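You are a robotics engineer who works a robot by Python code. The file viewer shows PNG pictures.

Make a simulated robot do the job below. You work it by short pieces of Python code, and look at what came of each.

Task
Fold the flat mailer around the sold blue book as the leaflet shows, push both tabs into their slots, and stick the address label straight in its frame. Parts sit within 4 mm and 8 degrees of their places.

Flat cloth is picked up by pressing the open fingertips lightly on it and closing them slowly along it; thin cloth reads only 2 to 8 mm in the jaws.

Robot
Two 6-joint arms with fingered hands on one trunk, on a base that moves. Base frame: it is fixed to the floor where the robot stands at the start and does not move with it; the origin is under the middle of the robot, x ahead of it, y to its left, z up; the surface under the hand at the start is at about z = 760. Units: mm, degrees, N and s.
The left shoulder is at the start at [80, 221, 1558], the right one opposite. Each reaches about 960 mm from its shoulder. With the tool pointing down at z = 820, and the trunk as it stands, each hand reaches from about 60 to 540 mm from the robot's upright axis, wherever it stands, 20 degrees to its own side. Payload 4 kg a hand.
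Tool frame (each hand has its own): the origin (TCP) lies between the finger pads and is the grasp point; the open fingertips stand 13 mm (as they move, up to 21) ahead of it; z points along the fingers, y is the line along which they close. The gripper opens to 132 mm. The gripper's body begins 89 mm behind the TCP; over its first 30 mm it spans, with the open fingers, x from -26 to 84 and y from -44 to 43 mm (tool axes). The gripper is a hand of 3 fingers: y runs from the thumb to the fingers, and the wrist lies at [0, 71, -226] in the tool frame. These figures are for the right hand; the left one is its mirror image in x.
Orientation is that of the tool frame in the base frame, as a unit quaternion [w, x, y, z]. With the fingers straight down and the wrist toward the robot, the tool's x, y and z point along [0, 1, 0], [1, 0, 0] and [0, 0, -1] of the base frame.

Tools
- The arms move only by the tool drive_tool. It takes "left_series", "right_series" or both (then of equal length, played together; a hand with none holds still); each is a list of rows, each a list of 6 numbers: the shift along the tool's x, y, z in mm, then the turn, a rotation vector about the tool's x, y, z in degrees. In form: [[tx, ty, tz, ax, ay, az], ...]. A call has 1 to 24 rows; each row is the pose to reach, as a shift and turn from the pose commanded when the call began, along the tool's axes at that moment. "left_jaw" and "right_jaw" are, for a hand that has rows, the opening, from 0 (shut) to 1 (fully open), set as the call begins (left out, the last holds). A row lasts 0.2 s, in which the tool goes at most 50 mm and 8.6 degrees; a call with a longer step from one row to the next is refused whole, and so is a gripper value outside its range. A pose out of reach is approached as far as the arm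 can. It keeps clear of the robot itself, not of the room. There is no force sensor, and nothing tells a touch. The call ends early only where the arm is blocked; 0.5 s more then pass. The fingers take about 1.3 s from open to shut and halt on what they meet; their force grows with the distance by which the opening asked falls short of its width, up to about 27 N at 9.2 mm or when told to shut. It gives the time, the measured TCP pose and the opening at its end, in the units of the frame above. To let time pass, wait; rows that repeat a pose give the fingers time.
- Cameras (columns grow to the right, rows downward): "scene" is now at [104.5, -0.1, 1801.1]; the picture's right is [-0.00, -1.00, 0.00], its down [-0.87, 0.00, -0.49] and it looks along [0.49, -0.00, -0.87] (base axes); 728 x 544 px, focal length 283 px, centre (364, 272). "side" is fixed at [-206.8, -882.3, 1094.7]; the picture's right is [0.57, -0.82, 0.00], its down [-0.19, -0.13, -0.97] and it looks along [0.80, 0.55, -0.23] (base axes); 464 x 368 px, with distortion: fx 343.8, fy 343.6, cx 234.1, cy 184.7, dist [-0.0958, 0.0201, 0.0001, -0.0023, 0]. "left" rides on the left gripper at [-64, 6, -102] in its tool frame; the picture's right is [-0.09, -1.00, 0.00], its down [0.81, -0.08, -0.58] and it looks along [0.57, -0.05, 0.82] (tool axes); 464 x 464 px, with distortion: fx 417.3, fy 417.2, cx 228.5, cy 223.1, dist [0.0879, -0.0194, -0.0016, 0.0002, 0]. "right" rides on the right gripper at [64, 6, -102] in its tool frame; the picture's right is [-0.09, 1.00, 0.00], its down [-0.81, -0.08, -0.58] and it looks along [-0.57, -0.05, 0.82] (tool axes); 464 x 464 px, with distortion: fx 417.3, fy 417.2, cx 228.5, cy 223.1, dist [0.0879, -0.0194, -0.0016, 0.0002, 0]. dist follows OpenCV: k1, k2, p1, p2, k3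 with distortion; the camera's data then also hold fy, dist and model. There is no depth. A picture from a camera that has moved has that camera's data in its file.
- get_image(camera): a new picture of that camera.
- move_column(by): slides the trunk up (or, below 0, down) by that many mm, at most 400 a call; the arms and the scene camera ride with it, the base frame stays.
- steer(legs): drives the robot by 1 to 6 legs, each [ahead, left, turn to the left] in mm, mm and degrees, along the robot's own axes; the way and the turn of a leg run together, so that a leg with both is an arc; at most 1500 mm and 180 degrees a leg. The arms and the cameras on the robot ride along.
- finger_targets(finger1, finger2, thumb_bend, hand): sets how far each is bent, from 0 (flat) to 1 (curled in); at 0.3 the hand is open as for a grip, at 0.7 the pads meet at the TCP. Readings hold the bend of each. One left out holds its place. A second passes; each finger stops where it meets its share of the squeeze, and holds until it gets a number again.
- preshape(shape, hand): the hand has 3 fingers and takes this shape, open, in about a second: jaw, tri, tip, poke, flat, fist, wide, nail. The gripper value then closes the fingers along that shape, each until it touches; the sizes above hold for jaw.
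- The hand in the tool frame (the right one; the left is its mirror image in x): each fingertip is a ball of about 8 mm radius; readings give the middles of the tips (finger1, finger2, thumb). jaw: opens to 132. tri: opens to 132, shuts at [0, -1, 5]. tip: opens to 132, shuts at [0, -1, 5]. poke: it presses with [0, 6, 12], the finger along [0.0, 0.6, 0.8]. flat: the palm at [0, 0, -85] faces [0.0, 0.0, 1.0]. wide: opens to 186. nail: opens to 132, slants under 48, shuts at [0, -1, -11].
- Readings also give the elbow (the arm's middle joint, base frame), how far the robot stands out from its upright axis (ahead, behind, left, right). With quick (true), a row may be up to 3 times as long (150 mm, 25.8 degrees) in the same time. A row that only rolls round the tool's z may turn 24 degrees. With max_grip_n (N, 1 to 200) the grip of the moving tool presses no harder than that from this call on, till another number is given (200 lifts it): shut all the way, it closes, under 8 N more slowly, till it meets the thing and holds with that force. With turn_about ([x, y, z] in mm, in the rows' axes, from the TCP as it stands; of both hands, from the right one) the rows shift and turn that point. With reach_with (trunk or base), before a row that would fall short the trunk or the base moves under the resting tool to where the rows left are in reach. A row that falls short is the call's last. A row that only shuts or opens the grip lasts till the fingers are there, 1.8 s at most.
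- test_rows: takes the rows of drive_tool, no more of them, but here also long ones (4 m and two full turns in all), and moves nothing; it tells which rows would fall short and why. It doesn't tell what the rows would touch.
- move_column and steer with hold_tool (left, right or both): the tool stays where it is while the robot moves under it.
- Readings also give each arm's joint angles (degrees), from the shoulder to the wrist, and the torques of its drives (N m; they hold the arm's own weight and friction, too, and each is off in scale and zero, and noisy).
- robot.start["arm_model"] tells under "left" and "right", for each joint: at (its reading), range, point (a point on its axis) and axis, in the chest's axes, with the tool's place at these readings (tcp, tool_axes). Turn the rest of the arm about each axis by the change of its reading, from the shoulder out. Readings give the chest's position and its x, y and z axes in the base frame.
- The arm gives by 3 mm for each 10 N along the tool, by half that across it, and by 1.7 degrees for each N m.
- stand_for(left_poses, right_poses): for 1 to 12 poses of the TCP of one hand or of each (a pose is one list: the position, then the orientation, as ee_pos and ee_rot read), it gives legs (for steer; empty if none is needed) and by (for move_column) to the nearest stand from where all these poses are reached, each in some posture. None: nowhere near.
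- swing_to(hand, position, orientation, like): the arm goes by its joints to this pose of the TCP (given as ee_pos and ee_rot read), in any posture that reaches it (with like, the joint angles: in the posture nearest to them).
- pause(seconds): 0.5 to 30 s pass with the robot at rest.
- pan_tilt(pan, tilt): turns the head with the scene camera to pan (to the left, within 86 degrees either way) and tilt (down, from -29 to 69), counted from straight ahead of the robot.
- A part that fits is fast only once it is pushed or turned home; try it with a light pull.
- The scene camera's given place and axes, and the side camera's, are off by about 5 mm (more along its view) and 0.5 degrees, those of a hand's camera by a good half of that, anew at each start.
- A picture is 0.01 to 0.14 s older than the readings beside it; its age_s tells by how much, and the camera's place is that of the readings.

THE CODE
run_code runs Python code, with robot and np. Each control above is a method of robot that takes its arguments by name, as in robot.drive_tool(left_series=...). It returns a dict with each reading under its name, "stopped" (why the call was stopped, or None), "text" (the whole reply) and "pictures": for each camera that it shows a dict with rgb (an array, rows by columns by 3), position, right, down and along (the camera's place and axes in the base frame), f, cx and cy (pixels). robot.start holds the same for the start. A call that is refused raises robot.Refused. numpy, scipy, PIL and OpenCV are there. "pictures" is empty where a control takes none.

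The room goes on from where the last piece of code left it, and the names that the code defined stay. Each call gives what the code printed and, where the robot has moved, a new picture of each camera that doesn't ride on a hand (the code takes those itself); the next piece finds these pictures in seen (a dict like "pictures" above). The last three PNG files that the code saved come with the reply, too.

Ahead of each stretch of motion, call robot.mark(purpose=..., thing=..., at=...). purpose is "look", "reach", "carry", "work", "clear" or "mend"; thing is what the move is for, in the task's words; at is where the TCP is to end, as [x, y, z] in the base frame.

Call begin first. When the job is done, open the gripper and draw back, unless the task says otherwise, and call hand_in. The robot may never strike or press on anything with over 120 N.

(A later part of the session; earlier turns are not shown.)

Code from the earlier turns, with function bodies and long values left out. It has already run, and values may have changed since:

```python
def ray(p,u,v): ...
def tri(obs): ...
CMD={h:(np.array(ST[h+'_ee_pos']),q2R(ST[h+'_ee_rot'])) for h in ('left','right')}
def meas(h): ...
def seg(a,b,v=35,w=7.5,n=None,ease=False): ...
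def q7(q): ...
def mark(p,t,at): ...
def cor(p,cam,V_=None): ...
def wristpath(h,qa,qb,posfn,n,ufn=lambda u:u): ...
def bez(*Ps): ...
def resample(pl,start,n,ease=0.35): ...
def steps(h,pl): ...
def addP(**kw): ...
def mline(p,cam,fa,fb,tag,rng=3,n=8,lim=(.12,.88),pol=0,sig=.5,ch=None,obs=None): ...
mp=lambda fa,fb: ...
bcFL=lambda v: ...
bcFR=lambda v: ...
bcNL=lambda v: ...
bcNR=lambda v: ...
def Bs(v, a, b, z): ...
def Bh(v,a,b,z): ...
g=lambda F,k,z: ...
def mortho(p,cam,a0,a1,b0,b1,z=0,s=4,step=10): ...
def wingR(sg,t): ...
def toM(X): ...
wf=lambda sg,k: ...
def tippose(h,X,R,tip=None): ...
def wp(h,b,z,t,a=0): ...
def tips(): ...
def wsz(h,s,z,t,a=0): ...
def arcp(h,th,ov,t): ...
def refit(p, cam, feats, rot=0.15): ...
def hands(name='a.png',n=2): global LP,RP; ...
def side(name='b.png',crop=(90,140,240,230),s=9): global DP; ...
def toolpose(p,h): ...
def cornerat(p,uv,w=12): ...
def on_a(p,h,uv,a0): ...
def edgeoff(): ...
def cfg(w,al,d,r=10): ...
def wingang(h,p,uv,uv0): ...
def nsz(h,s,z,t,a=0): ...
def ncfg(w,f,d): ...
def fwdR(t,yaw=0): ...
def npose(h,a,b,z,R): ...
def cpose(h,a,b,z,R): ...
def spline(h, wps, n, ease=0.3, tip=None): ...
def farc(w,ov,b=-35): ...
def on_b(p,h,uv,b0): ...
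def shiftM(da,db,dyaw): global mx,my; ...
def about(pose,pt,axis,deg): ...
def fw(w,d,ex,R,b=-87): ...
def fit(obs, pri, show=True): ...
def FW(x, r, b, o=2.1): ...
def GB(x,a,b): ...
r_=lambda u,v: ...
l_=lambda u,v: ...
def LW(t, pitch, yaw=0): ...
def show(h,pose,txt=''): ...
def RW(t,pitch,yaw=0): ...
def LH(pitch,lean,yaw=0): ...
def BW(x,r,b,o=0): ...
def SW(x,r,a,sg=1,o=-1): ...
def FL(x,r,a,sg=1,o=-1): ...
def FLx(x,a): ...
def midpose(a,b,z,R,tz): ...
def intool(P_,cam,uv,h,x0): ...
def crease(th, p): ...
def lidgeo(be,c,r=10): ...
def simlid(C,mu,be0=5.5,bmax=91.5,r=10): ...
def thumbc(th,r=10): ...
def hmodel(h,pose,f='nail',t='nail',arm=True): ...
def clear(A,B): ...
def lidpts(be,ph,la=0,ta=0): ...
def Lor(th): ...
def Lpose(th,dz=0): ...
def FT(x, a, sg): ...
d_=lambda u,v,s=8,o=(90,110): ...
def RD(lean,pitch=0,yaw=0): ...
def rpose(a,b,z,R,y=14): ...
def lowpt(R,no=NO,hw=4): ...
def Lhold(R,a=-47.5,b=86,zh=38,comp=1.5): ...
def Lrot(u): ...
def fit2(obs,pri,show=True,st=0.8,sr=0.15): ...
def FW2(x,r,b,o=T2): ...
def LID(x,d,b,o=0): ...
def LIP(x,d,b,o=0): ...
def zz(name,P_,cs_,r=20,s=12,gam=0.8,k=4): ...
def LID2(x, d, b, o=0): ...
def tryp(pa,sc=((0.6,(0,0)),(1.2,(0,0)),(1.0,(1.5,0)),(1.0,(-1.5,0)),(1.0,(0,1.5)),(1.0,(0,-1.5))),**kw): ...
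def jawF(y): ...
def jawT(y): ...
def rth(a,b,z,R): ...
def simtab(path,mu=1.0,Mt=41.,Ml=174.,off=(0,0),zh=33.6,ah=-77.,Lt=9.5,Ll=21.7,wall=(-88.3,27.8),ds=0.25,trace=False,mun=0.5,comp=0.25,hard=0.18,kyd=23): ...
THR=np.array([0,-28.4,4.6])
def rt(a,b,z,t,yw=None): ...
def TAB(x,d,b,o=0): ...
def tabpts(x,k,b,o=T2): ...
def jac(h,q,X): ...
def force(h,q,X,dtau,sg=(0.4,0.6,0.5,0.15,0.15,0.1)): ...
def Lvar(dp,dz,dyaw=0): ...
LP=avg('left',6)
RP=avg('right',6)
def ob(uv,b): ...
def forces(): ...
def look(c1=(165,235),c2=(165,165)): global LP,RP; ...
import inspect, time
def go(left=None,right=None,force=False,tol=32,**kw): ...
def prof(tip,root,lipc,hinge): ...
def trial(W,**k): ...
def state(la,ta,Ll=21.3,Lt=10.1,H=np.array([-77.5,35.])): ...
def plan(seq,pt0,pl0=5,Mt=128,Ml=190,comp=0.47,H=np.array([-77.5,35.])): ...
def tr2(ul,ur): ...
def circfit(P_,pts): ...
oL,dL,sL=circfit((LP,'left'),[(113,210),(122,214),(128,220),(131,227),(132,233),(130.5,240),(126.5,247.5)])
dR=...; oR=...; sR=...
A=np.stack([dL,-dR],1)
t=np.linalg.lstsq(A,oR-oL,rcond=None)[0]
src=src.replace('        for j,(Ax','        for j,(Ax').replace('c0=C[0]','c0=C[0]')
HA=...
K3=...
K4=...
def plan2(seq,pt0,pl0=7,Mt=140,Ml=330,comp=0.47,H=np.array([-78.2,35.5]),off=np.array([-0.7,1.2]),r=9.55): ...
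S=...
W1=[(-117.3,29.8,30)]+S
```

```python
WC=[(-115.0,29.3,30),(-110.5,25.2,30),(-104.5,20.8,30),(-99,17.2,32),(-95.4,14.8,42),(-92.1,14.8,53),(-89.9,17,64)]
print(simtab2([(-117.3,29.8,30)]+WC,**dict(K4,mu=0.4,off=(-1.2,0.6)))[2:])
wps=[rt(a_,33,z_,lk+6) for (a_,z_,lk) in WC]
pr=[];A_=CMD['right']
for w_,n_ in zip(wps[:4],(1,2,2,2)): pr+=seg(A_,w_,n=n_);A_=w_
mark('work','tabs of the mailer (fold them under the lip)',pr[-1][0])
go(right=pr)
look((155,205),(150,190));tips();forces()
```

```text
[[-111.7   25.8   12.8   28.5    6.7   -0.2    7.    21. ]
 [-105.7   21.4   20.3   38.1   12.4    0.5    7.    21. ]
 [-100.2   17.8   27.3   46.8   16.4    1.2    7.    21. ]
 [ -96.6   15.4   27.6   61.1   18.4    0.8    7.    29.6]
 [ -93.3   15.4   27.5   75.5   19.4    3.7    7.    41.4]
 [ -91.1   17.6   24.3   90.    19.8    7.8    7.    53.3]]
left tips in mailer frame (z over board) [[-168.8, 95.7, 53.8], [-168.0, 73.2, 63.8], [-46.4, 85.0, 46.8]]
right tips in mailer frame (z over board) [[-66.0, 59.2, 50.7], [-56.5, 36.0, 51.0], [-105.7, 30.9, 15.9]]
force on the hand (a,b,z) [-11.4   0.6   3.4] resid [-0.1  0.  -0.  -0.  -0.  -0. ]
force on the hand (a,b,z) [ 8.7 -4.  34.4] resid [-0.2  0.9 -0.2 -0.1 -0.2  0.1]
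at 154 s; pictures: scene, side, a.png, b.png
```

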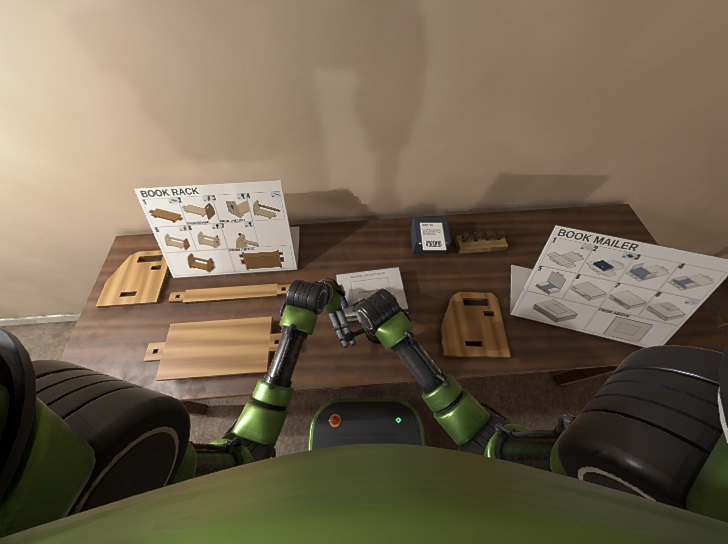

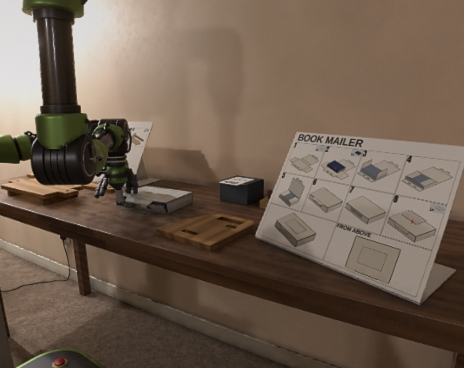

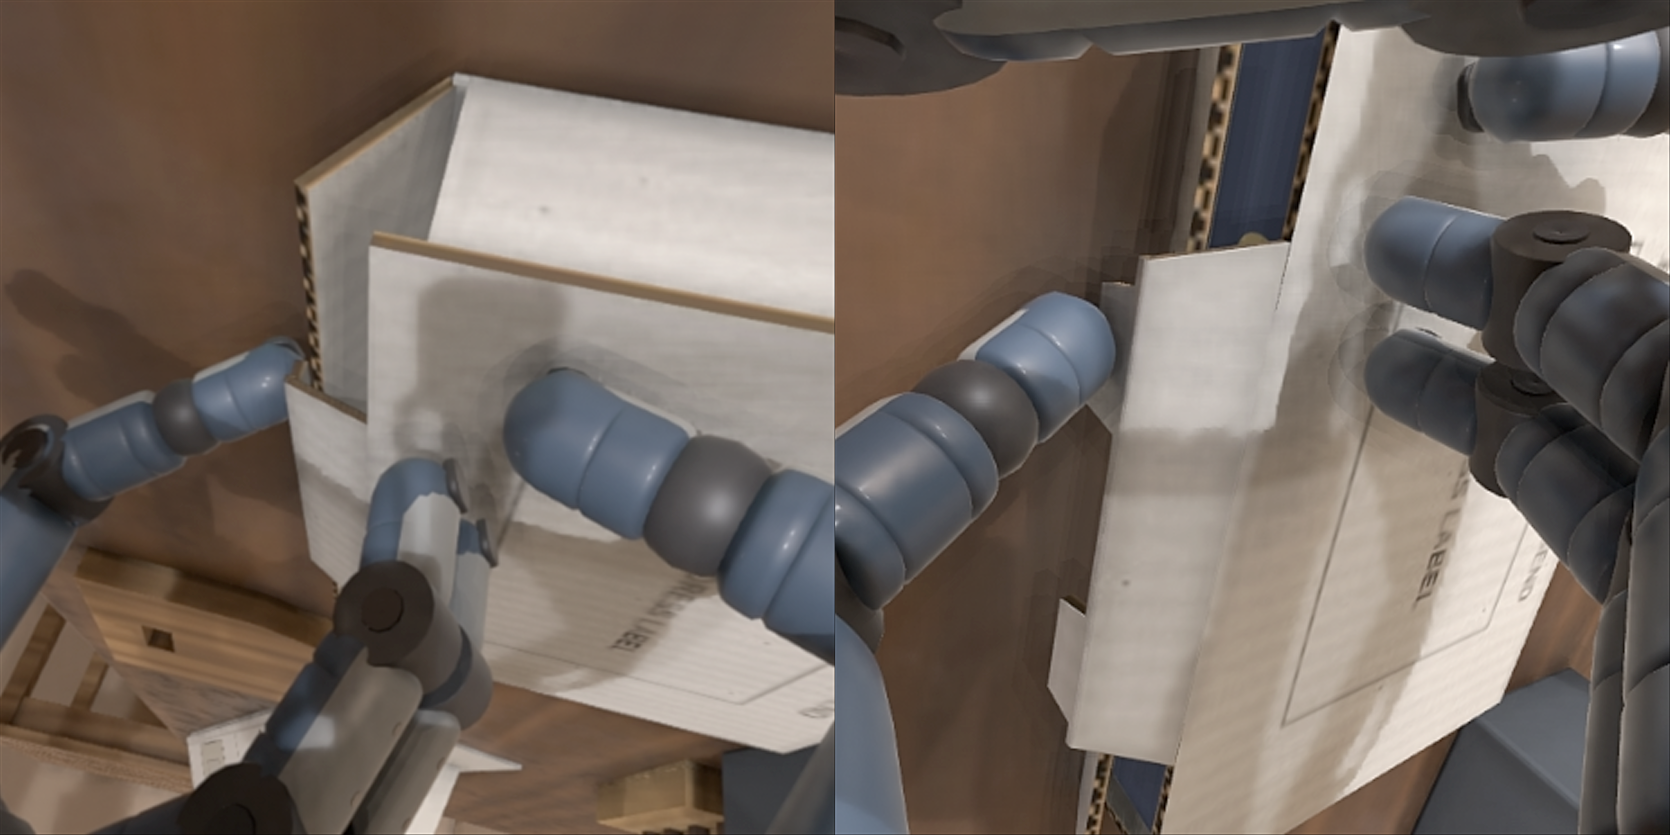

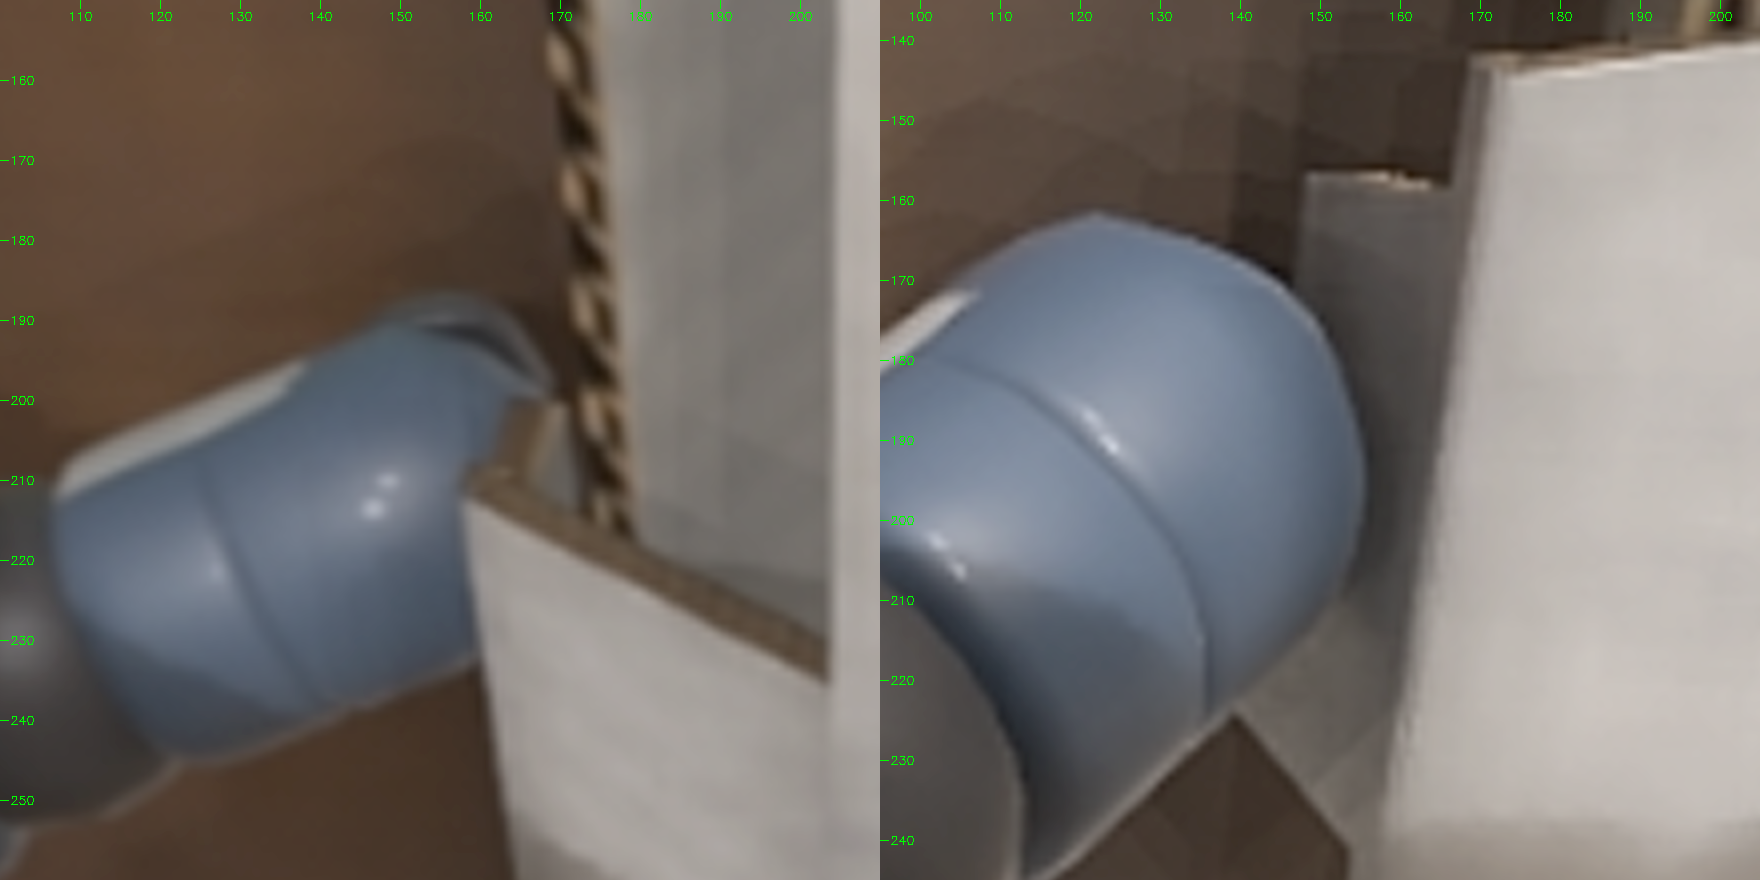

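```python
def ball(pl_,pr_):
    oL,dL,sL=circfit((LP,'left'),pl_);oR,dR,sR=circfit((RP,'right'),pr_)
    A=np.stack([dL,-dR],1);t=np.linalg.lstsq(A,oR-oL,rcond=None)[0];print('ball',toM(oL+dL*t[0]),toM(oR+dR*t[1]),'r',t[0]*sL,t[1]*sR)
print('tip',tr2((164,199.7),(148.3,156.5)),'lipc',tr2((158,212),(172,144.5)),'hinge',ob((203.6,235.3),56.2),'ball',tr2((108.5+42.3,232.5-20.3),(130-3.7,192+0.3)),'prev ball',)
print('ball by readings',toM(meas('right')[0]+meas('right')[1]@THR))
print('wall top', ob((166,102),104.4), 'lid corner',ob((206.5,137),105.5),'wall hinge',ob((254,42),104.4))
```

```text
tip (array([-99.3,  43.8,  16.8]), [0.0, 0.0]) lipc (array([-98.2,  50.3,  26.8]), [0.2, 0.2]) hinge [-78.7  36.1] ball (array([-105.4,   33.2,   17.3]), [0.2, 0.2]) prev ball
ball by readings [-103.2   31.8   17.5]
wall top [-90.9  28.1] lid corner [-78.  38.] wall hinge [-73.5  -2.4]
at 154 s; pictures: none, as the robot has not moved
```

```python
src2=src.replace('def simtab2(','def simtab3(').replace('p0=(6,0))','p0=(6,0),cy=0.22)').replace('g=[-M1,-M2,-q[2]/comp,-q[3]/comp]','yy=np.array([cos(rd(c[2]+6)),sin(rd(c[2]+6))]);Kq=(q[2:]-yy*(yy@q[2:])*cy/(comp+cy))/comp;g=[-M1,-M2,-Kq[0],-Kq[1]]').replace('-q[2]/comp,-q[3]/comp,np.degrees(pl)','*(-(q[2:]-np.array([cos(rd(c[2]+6)),sin(rd(c[2]+6))])*(np.array([cos(rd(c[2]+6)),sin(rd(c[2]+6))])@q[2:])*cy/(comp+cy))/comp),np.degrees(pl)').replace('np.degrees(pt)))','np.degrees(pt),c[0]+q[2],c[1]+q[3]))')
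exec(src2)
K5=dict(mu=0.55,Mt=95,Ml=200,zh=35.3,ah=-78.3,Lt=10.3,Ll=21.0,wall=(-90,27.3),comp=0.45,mun=0.5,off=(-0.3,0.2),kyd=23,p0=(7,21),r0=8.0,kc=7.)
HC=[(-117.3,29.8,30)]+WC[:4]
for k in (dict(),dict(Ml=130),dict(Ml=300)): print(simtab3(HC,**dict(K5,**k))[-1])
WD=[(-95.5,15.2,42),(-91.8,15.6,53),(-88.8,18.6,62),(-87.5,23.5,66),(-86,29,66),(-84.5,34,66)]
for k in (dict(),dict(Ml=130,mu=0.45),dict(Ml=300,mu=1.0)): print(k);print(simtab3(HC+WD,**dict(K5,**k))[len(HC)-1:])
```

```text
[ -99.3   17.4   27.    51.2   12.1   -0.8    7.    23.1 -106.3   16.5]
[ -99.3   17.4   27.8   49.5   12.1   -0.4    7.    21.8 -106.3   16.3]
[ -99.3   17.4   26.1   53.4   12.1   -1.2    7.    24.9 -106.3   16.7]
{}
[[ -99.3   17.4   27.    51.2   12.1   -0.8    7.    23.1 -106.3   16.5]
 [ -95.8   15.4   27.5   69.3   13.2   -1.3    7.    38.  -102.9   14.7]
 [ -92.1   15.8   27.4   85.1   14.9    0.6    7.    50.9  -99.8   14. ]
 [ -89.1   18.8   26.6   99.3   16.     4.9    7.    62.6  -97.2   14.4]
 [ -87.8   23.7   21.   114.2   16.8    8.6    7.    74.8  -96.3   17. ]
 [ -86.3   29.2   11.8  130.6   19.3   10.6    7.    88.3  -96.1   21.1]
 [ -84.8   34.2    2.1  144.9   21.8   11.7    7.   100.   -95.8   25.2]]
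{'Ml': 130, 'mu': 0.45}
[[ -99.3   17.4   27.8   49.5   12.1   -0.4    7.    21.8 -106.3   16.3]
 [ -95.8   15.4   28.2   68.    13.1   -0.9    7.    36.9 -102.9   14.5]
 [ -92.1   15.8   28.1   84.1   14.7    1.     7.    50.1  -99.7   13.8]
 [ -89.1   18.8   27.3   98.6   15.7    5.3    7.    62.   -97.1   14.2]
 [ -87.8   23.7   24.5  111.2   15.5   10.4    7.    72.3  -95.8   16. ]
 [ -86.3   29.2   13.4  129.7   18.9   11.3    7.    87.5  -95.9   20.6]
 [ -84.8   34.2  -10.4   81.3    0.9    8.6    4.4   85.2  -85.8   28.6]]
{'Ml': 300, 'mu': 1.0}
[[ -99.3   17.4   26.1   53.4   12.1   -1.2    7.    24.9 -106.3   16.7]
 [ -95.8   15.4   26.5   70.9   13.4   -1.8    7.    39.3 -102.9   15. ]
 [ -92.1   15.8   26.5   86.3   15.2    0.1    7.    51.9  -99.8   14.3]
 [ -89.1   18.8   24.4  101.6   16.8    3.8    7.    64.5  -97.4   15.1]
 [ -87.8   23.7   17.8  116.9   17.9    7.     7.    77.   -96.7   18. ]
 [ -86.3   29.2   10.6  131.4   19.7   10.     7.    88.9  -96.2   21.5]
 [ -84.8   34.2    3.4  144.3   21.5   12.3    7.    99.5  -95.7   24.8]]
at 154 s; pictures: none, as the robot has not moved
```

```python
wps=[rt(a_,b_,z_,lk+6) for (a_,z_,lk),b_ in zip(WD,(33.5,34,34.5,35,35.5,36))]
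pr=[];A_=CMD['right']
for w_,n_ in zip(wps[:3],(2,3,3)): pr+=seg(A_,w_,n=n_);A_=w_
mark('work','tabs of the mailer (fold them under the lip)',pr[-1][0])
go(right=pr,max_grip_n=200)
look((160,205),(150,190));tips();forces()
```

```text
left tips in mailer frame (z over board) [[-168.7, 96.5, 54.1], [-167.9, 74.1, 64.1], [-47.6, 86.2, 47.5]]
right tips in mailer frame (z over board) [[-72.5, 54.2, 66.9], [-63.4, 30.9, 67.4], [-88.7, 34.8, 16.0]]
force on the hand (a,b,z) [ 2.4  2.2 -9.7] resid [-0.3 -2.8 -1.2 -0.1  0.7  0.1]
force on the hand (a,b,z) [ 8.  -3.6 34.7] resid [-0.1  1.4 -0.4 -0.1 -0.2  0.1]
at 156 s; pictures: scene, side, a.png, b.png
```

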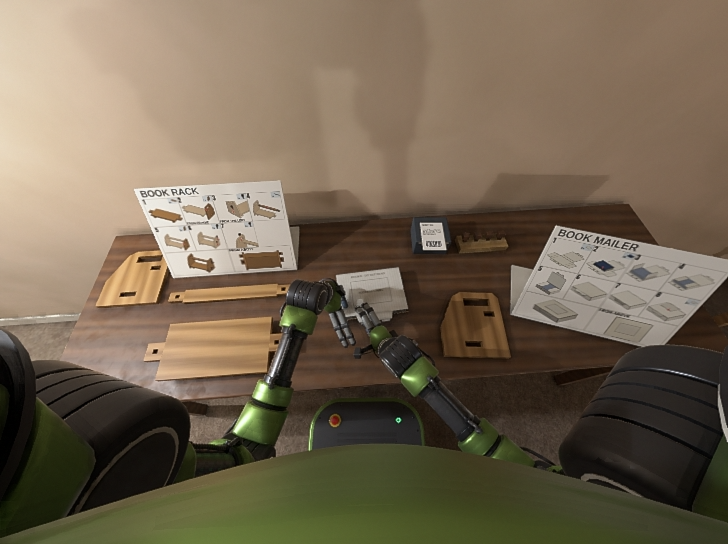

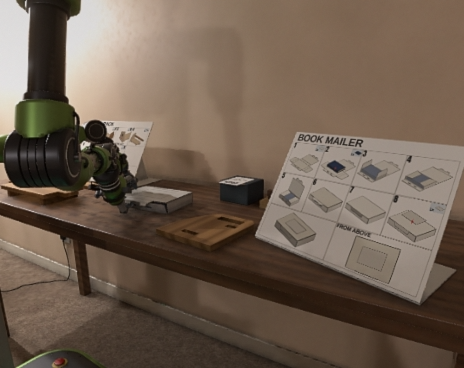

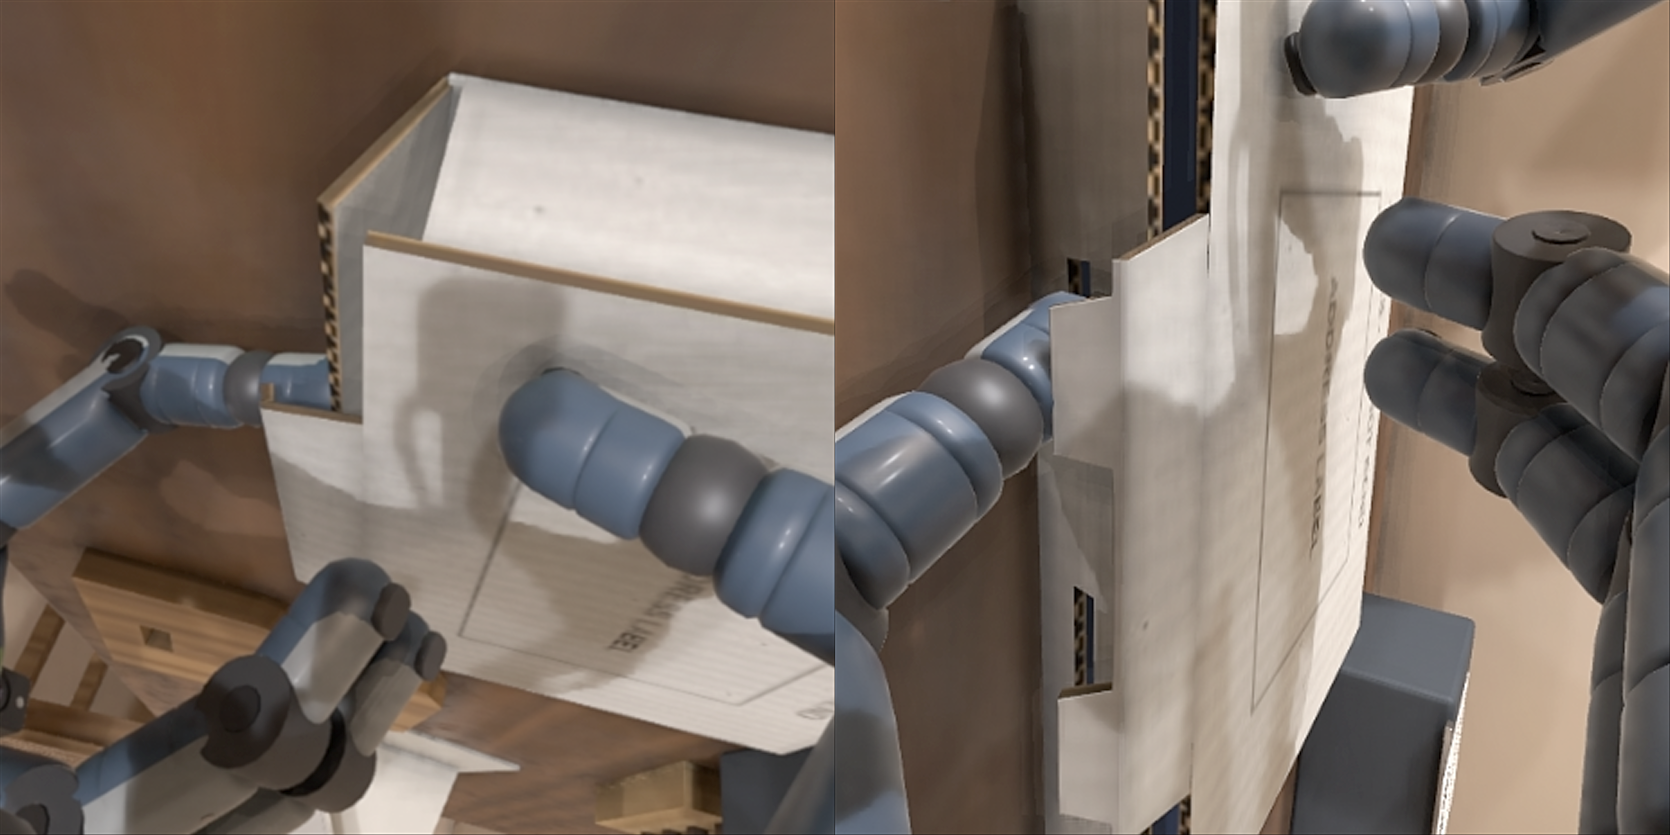

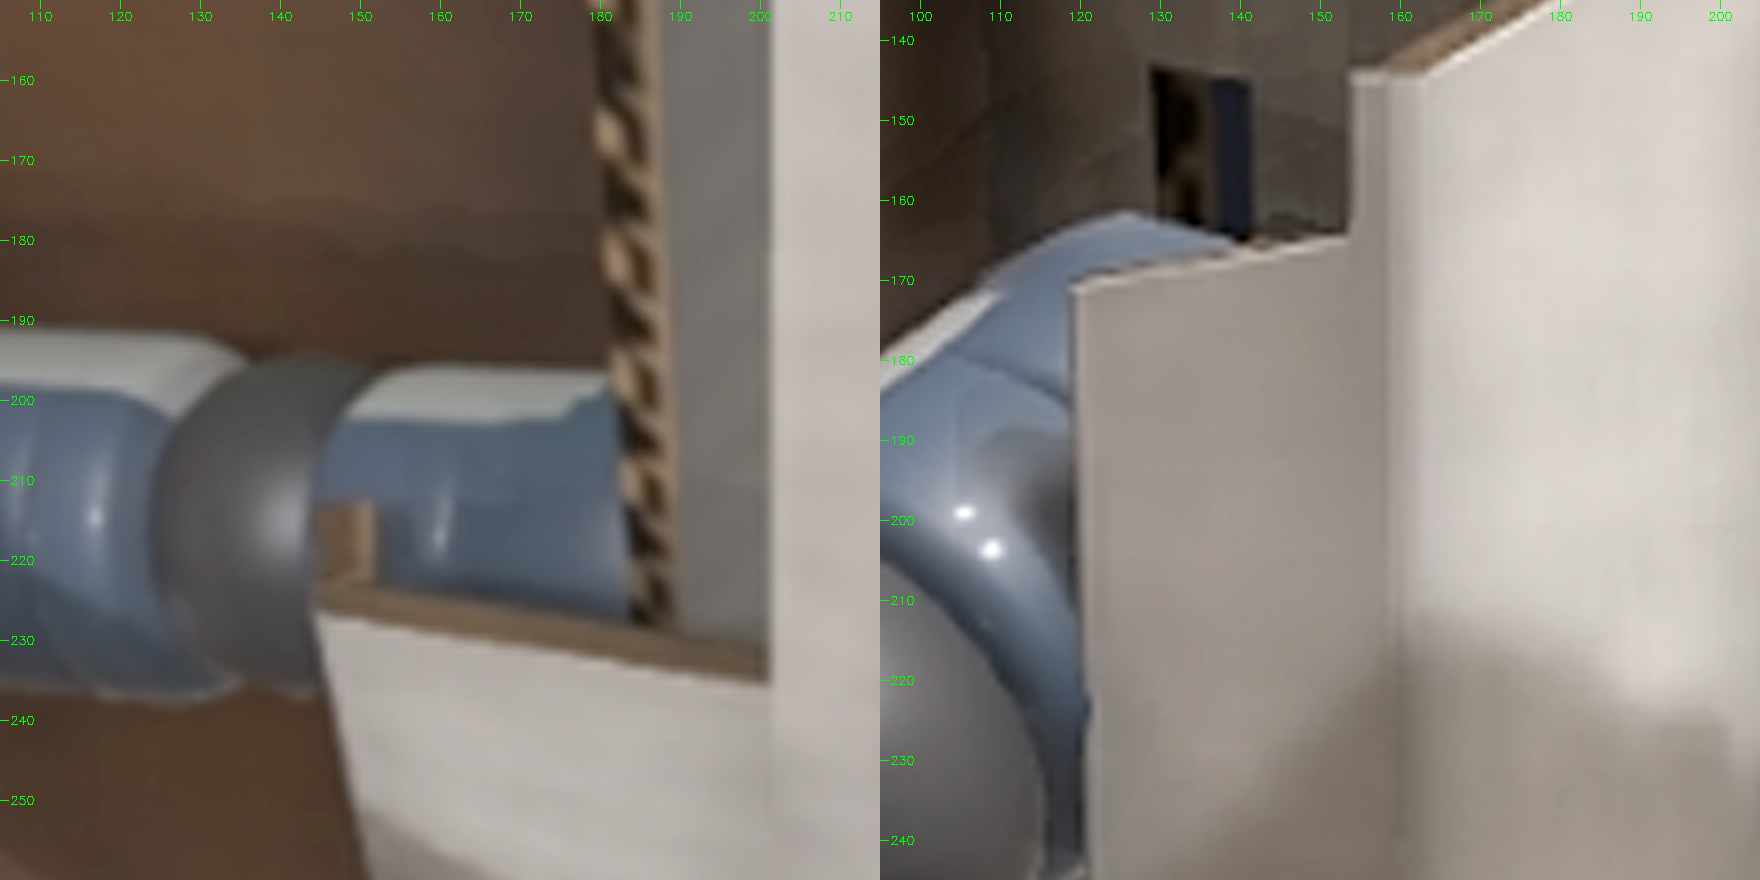

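```python
print('tip',tr2((144.7,212.7),(119,171.5)),'lipc',tr2((144,226.3),(161,145)),'hinge',ob((201.2,235.3),56.2))
print('wall top', ob((180,111),104.4), 'lid corner',ob((203.8,137),105.5),'wall hinge',ob((251,42),104.4))
K6=dict(K5,p0=(7,59),Mt=95)
WE=[(-113,21.8,46),(-108,23,46),(-98.5,26,46),(-93.5,27,48),(-90,29,54),(-87.5,32,59),(-85,35.5,62)]
for k in (dict(),dict(Ml=130,mu=0.15),dict(Ml=300,mu=1.0),dict(mu=0.2,off=(-1,-1.5))): print(k);print(simtab3(WE,**dict(K6,**k))[1:])
```

```text
tip (array([-104.5,   43.7,   24.1]), [0.2, 0.2]) lipc (array([-100.8,   50.7,   33.9]), [0.1, 0.1]) hinge [-79.5  35.6]
wall top [-86.7  29.3] lid corner [-78.6  37.3] wall hinge [-74.5  -3.2]
{}
[[-108.3   23.2    7.2   65.6    3.5    1.7    7.    59.  -110.4   21.9]
 [ -98.8   26.2    8.    85.7   11.4    6.5    7.    59.  -105.6   21.2]
 [ -93.8   27.2   10.1   98.4   14.5    8.6    7.    61.8 -102.3   20.6]
 [ -90.3   29.2    8.   116.6   16.2    9.8    7.    76.7  -99.4   21.6]
 [ -87.8   32.2    3.7  131.9   18.1   11.     7.    89.3  -97.6   23.8]
 [ -85.3   35.7   -1.9  146.1   20.8   11.9    7.   100.9  -96.2   26.5]]
{'Ml': 130, 'mu': 0.15}
[[-108.3   23.2   13.    64.1    2.2   -0.2    7.    59.  -109.5   23.1]
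 [ -98.8   26.2   21.9   67.8   12.1    2.4    7.    59.  -105.5   23.5]
 [ -93.8   27.2   26.1   68.6   18.6    5.3    7.    59.  -104.2   22.1]
 [ -90.3   29.2   26.1   72.3   24.2    8.8    7.    59.  -103.3   21.5]
 [ -87.8   32.2   22.4   77.5   29.4   11.7    7.    59.  -103.2   22.4]
 [ -85.3   35.7   14.2   85.1   35.7   12.5    7.    59.  -103.4   25. ]]
{'Ml': 300, 'mu': 1.0}
[[-108.3   23.2    7.2   65.6    3.6    1.6    7.    59.  -110.4   21.9]
 [ -98.8   26.2    7.8   85.8   11.4    6.4    7.    59.  -105.6   21.2]
 [ -93.8   27.2    9.5   99.1   14.6    8.2    7.    62.4 -102.4   20.8]
 [ -90.3   29.2    7.8  116.7   16.3    9.7    7.    76.9  -99.4   21.7]
 [ -87.8   32.2    4.5  131.5   17.9   11.4    7.    88.9  -97.5   23.5]
 [ -85.3   35.7    0.6  145.1   20.3   13.1    7.   100.1  -96.1   25.8]]
{'mu': 0.2, 'off': (-1, -1.5)}
[[-109.    21.5    7.2   63.6    2.5    1.1    7.    59.  -110.5   20.6]
 [ -99.5   24.5    8.    83.4   10.4    5.9    7.    59.  -105.7   19.9]
 [ -94.5   25.5   10.4   94.6   13.7    8.2    7.    59.  -102.6   19.2]
 [ -91.    27.5    8.7  115.8   14.2    9.4    7.    76.1  -99.    20.4]
 [ -88.5   30.5    4.7  131.3   15.4   10.7    7.    88.8  -97.    22.5]
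 [ -86.    34.    -5.7   69.    -0.3    9.2    7.    74.   -86.6   28.1]]
at 156 s; pictures: none, as the robot has not moved
```

```python
wps=[rt(-99,33.5,15.5,63),rt(-109,33,15.5,57),rt(-114.5,32.5,18.5,54),rt(-113.5,32.5,22.3,52)]
pr=spline('right',wps,7,tip=THR)
print(steps('right',pr))
mark('mend','tabs of the mailer (seat the thumb again)',pr[-1][0])
go(right=pr)
look((145,205),(150,190));tips();forces()
```

```text
(np.float64(3.9213434438961454), np.float64(2.6215743440233314))
left tips in mailer frame (z over board) [[-168.8, 96.7, 54.1], [-168.0, 74.2, 64.1], [-47.7, 86.3, 47.5]]
right tips in mailer frame (z over board) [[-84.3, 56.4, 65.4], [-75.1, 33.2, 65.9], [-112.7, 32.5, 22.4]]
force on the hand (a,b,z) [ 0.4  0.2 -0.4] resid [ 0.1 -1.7  0.2  0.   0.3  0. ]
force on the hand (a,b,z) [ 7.7 -3.9 35. ] resid [-0.3  1.6 -0.4 -0.1 -0.2  0. ]
at 158 s; pictures: scene, side, a.png, b.png
```

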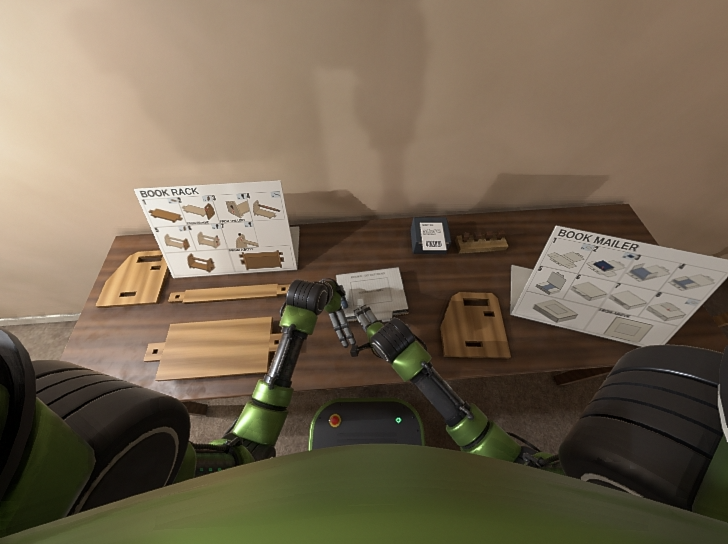

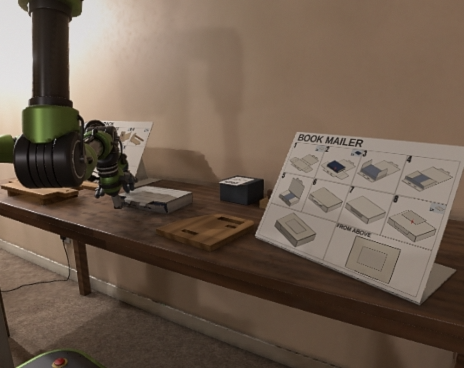

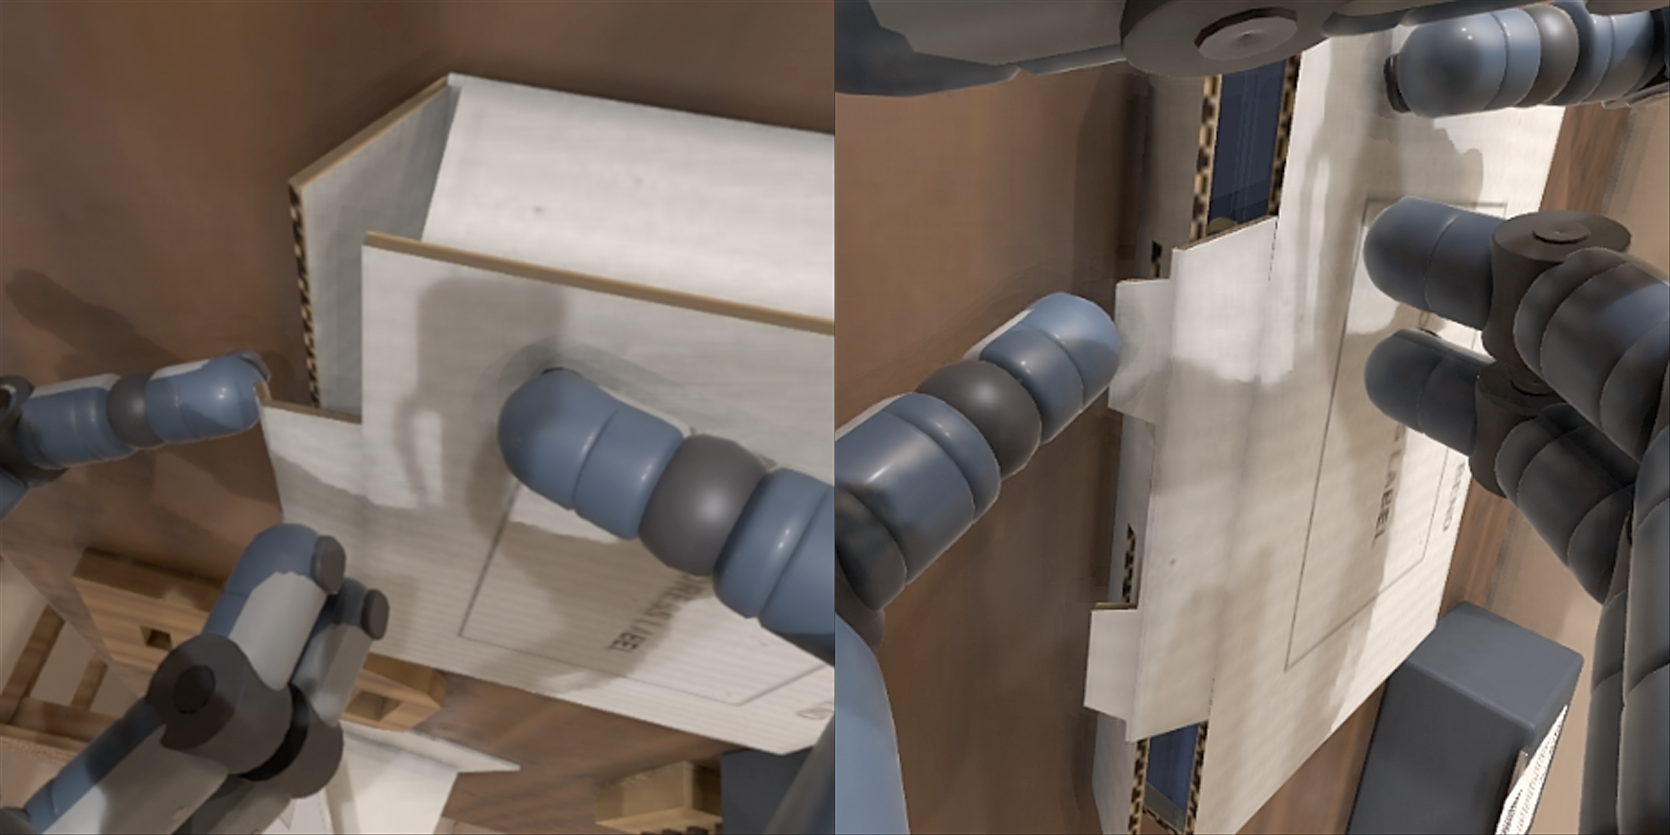

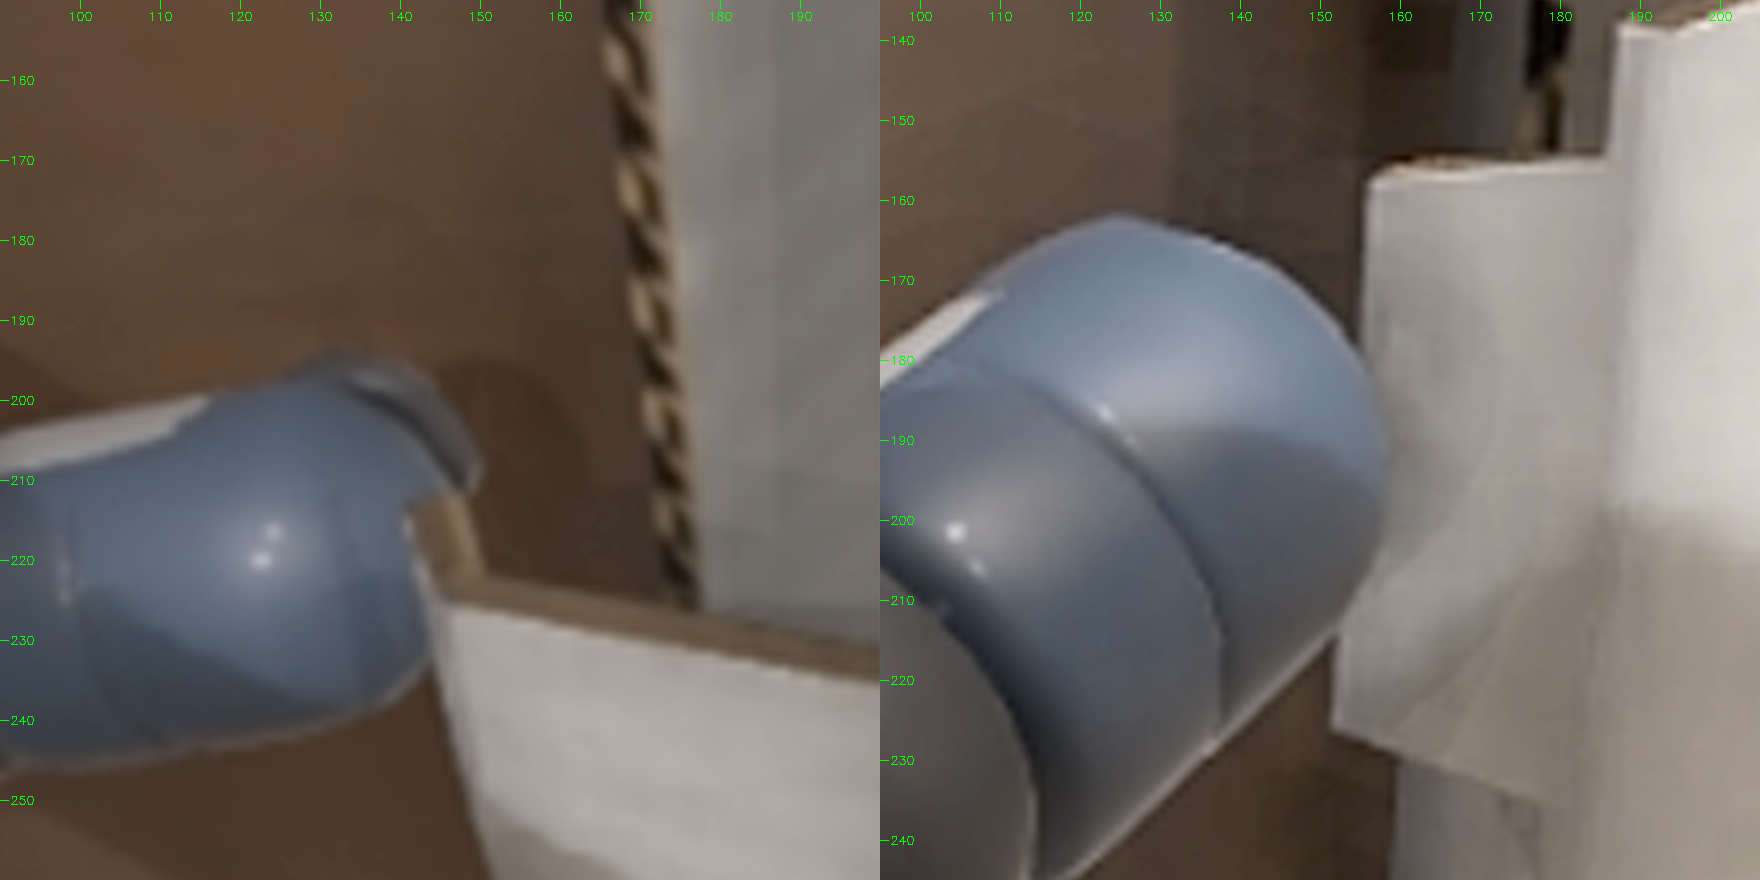

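```python
print('tip',tr2((140.5,213.5),(156.3,158)),'lipc',tr2((145,225.3),(192,139.7)),'hinge',ob((200.5,235.5),56.2),'ball',tr2((127,218.5),(128.7,192.3)))
print('wall top', ob((163.5,102),104.4), 'lid corner',ob((203.5,137),105.5),'wall hinge',ob((251,42),104.4))
print('ball by readings',toM(meas('right')[0]+meas('right')[1]@THR))
```

```text
tip (array([-105.6,   45.4,   25.6]), [0.0, 0.0]) lipc (array([-100.3,   52.3,   34.1]), [0.0, 0.0]) hinge [-79.8  35.6] ball (array([-113.3,   35.2,   23.1]), [0.1, 0.1])
wall top [-91.7  27.3] lid corner [-78.8  37.2] wall hinge [-74.6  -3.3]
ball by readings [-112.5   32.9   21.9]
at 158 s; pictures: none, as the robot has not moved
```

```python
K6=dict(K5,p0=(7,53),Mt=95,off=(0.6,-0.3))
WE=[(-113.5,22.3,46),(-108,24,46),(-98.5,27,46),(-93.5,28,48),(-90,30,53),(-87.5,32.5,58),(-85.5,35.5,61)]
for k in (dict(),dict(Ml=130,mu=0.3),dict(Ml=300,mu=1.0),dict(mu=0.2,off=(-1,-1.5))): print(k);print(simtab3(WE,**dict(K6,**k))[1:])
wps=[rt(a_,b_,z_,lk+6) for (a_,z_,lk),b_ in zip(WE[1:],(32.5,33,33.5,34,34.5,35))]
pr=[];A_=CMD['right']
for w_,n_ in zip(wps[:3],(1,2,1)): pr+=seg(A_,w_,n=n_);A_=w_
mark('work','tabs of the mailer (fold them under the lip)',pr[-1][0])
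go(right=pr)
look((160,215),(150,190));tips();forces()
```

```text
{}
[[-107.4   23.7    6.7   62.3    5.4    2.6    7.    53.  -110.5   21.6]
 [ -97.9   26.7    7.2   83.1   13.1    7.5    7.    53.  -105.7   20.9]
 [ -92.9   27.7    8.3  105.6   14.2    9.1    7.    67.7 -101.3   20.8]
 [ -89.4   29.7    6.8  122.1   16.1   10.1    7.    81.3  -98.6   22. ]
 [ -86.9   32.2    3.8  135.5   18.1   11.1    7.    92.3  -96.8   23.7]
 [ -84.9   35.2   -0.9  147.4   20.3   11.9    7.   102.   -95.7   26. ]]
{'Ml': 130, 'mu': 0.3}
[[-107.4   23.7    6.7   62.4    5.4    2.6    7.    53.  -110.5   21.6]
 [ -97.9   26.7    7.2   83.1   13.1    7.5    7.    53.  -105.7   20.9]
 [ -92.9   27.7    8.5  105.3   14.1    9.2    7.    67.5 -101.3   20.7]
 [ -89.4   29.7    6.7  122.1   16.1   10.1    7.    81.3  -98.6   22. ]
 [ -86.9   32.2  -17.   115.9    6.7   10.7    4.9   94.4  -91.1   24.9]
 [ -84.9   35.2  -12.2   78.     1.2    9.5    2.9   81.6  -86.2   29.1]]
{'Ml': 300, 'mu': 1.0}
[[-107.4   23.7    6.8   62.3    5.4    2.6    7.    53.  -110.5   21.6]
 [ -97.9   26.7    7.2   83.1   13.1    7.5    7.    53.  -105.7   20.9]
 [ -92.9   27.7    8.   105.9   14.2    8.9    7.    67.9 -101.3   20.9]
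 [ -89.4   29.7    6.8  122.1   16.1   10.1    7.    81.2  -98.6   21.9]
 [ -86.9   32.2    4.6  135.    17.9   11.5    7.    91.9  -96.7   23.4]
 [ -84.9   35.2    1.3  146.6   19.8   12.9    7.   101.4  -95.5   25.4]]
{'mu': 0.2, 'off': (-1, -1.5)}
[[-109.    22.5    6.8   59.     3.6    1.7    7.    53.  -111.1   21.1]
 [ -99.5   25.5    7.1   78.9   11.7    6.6    7.    53.  -106.5   20.4]
 [ -94.5   26.5    8.4   95.9   13.9    8.7    7.    59.8 -102.7   19.9]
 [ -91.    28.5    6.7  117.6   14.2    9.7    7.    77.6  -99.2   21.2]
 [ -88.5   31.     3.8  131.6   15.7   10.8    7.    89.1  -97.2   22.9]
 [ -86.5   34.    -6.6   68.4   -0.7    9.2    7.    74.4  -86.9   28.2]]
left tips in mailer frame (z over board) [[-169.2, 96.7, 54.2], [-168.4, 74.2, 64.2], [-48.1, 86.3, 47.6]]
right tips in mailer frame (z over board) [[-71.5, 56.4, 68.8], [-62.4, 33.2, 69.1], [-103.0, 31.5, 18.1]]
force on the hand (a,b,z) [-11.5   0.3  -4.6] resid [ 0.4 -1.9  0.3  0.1  0.3 -0. ]
force on the hand (a,b,z) [ 7.8 -3.1 35.5] resid [-0.3  1.6 -0.4 -0.1 -0.2  0.1]
at 160 s; pictures: scene, side, a.png, b.png
```

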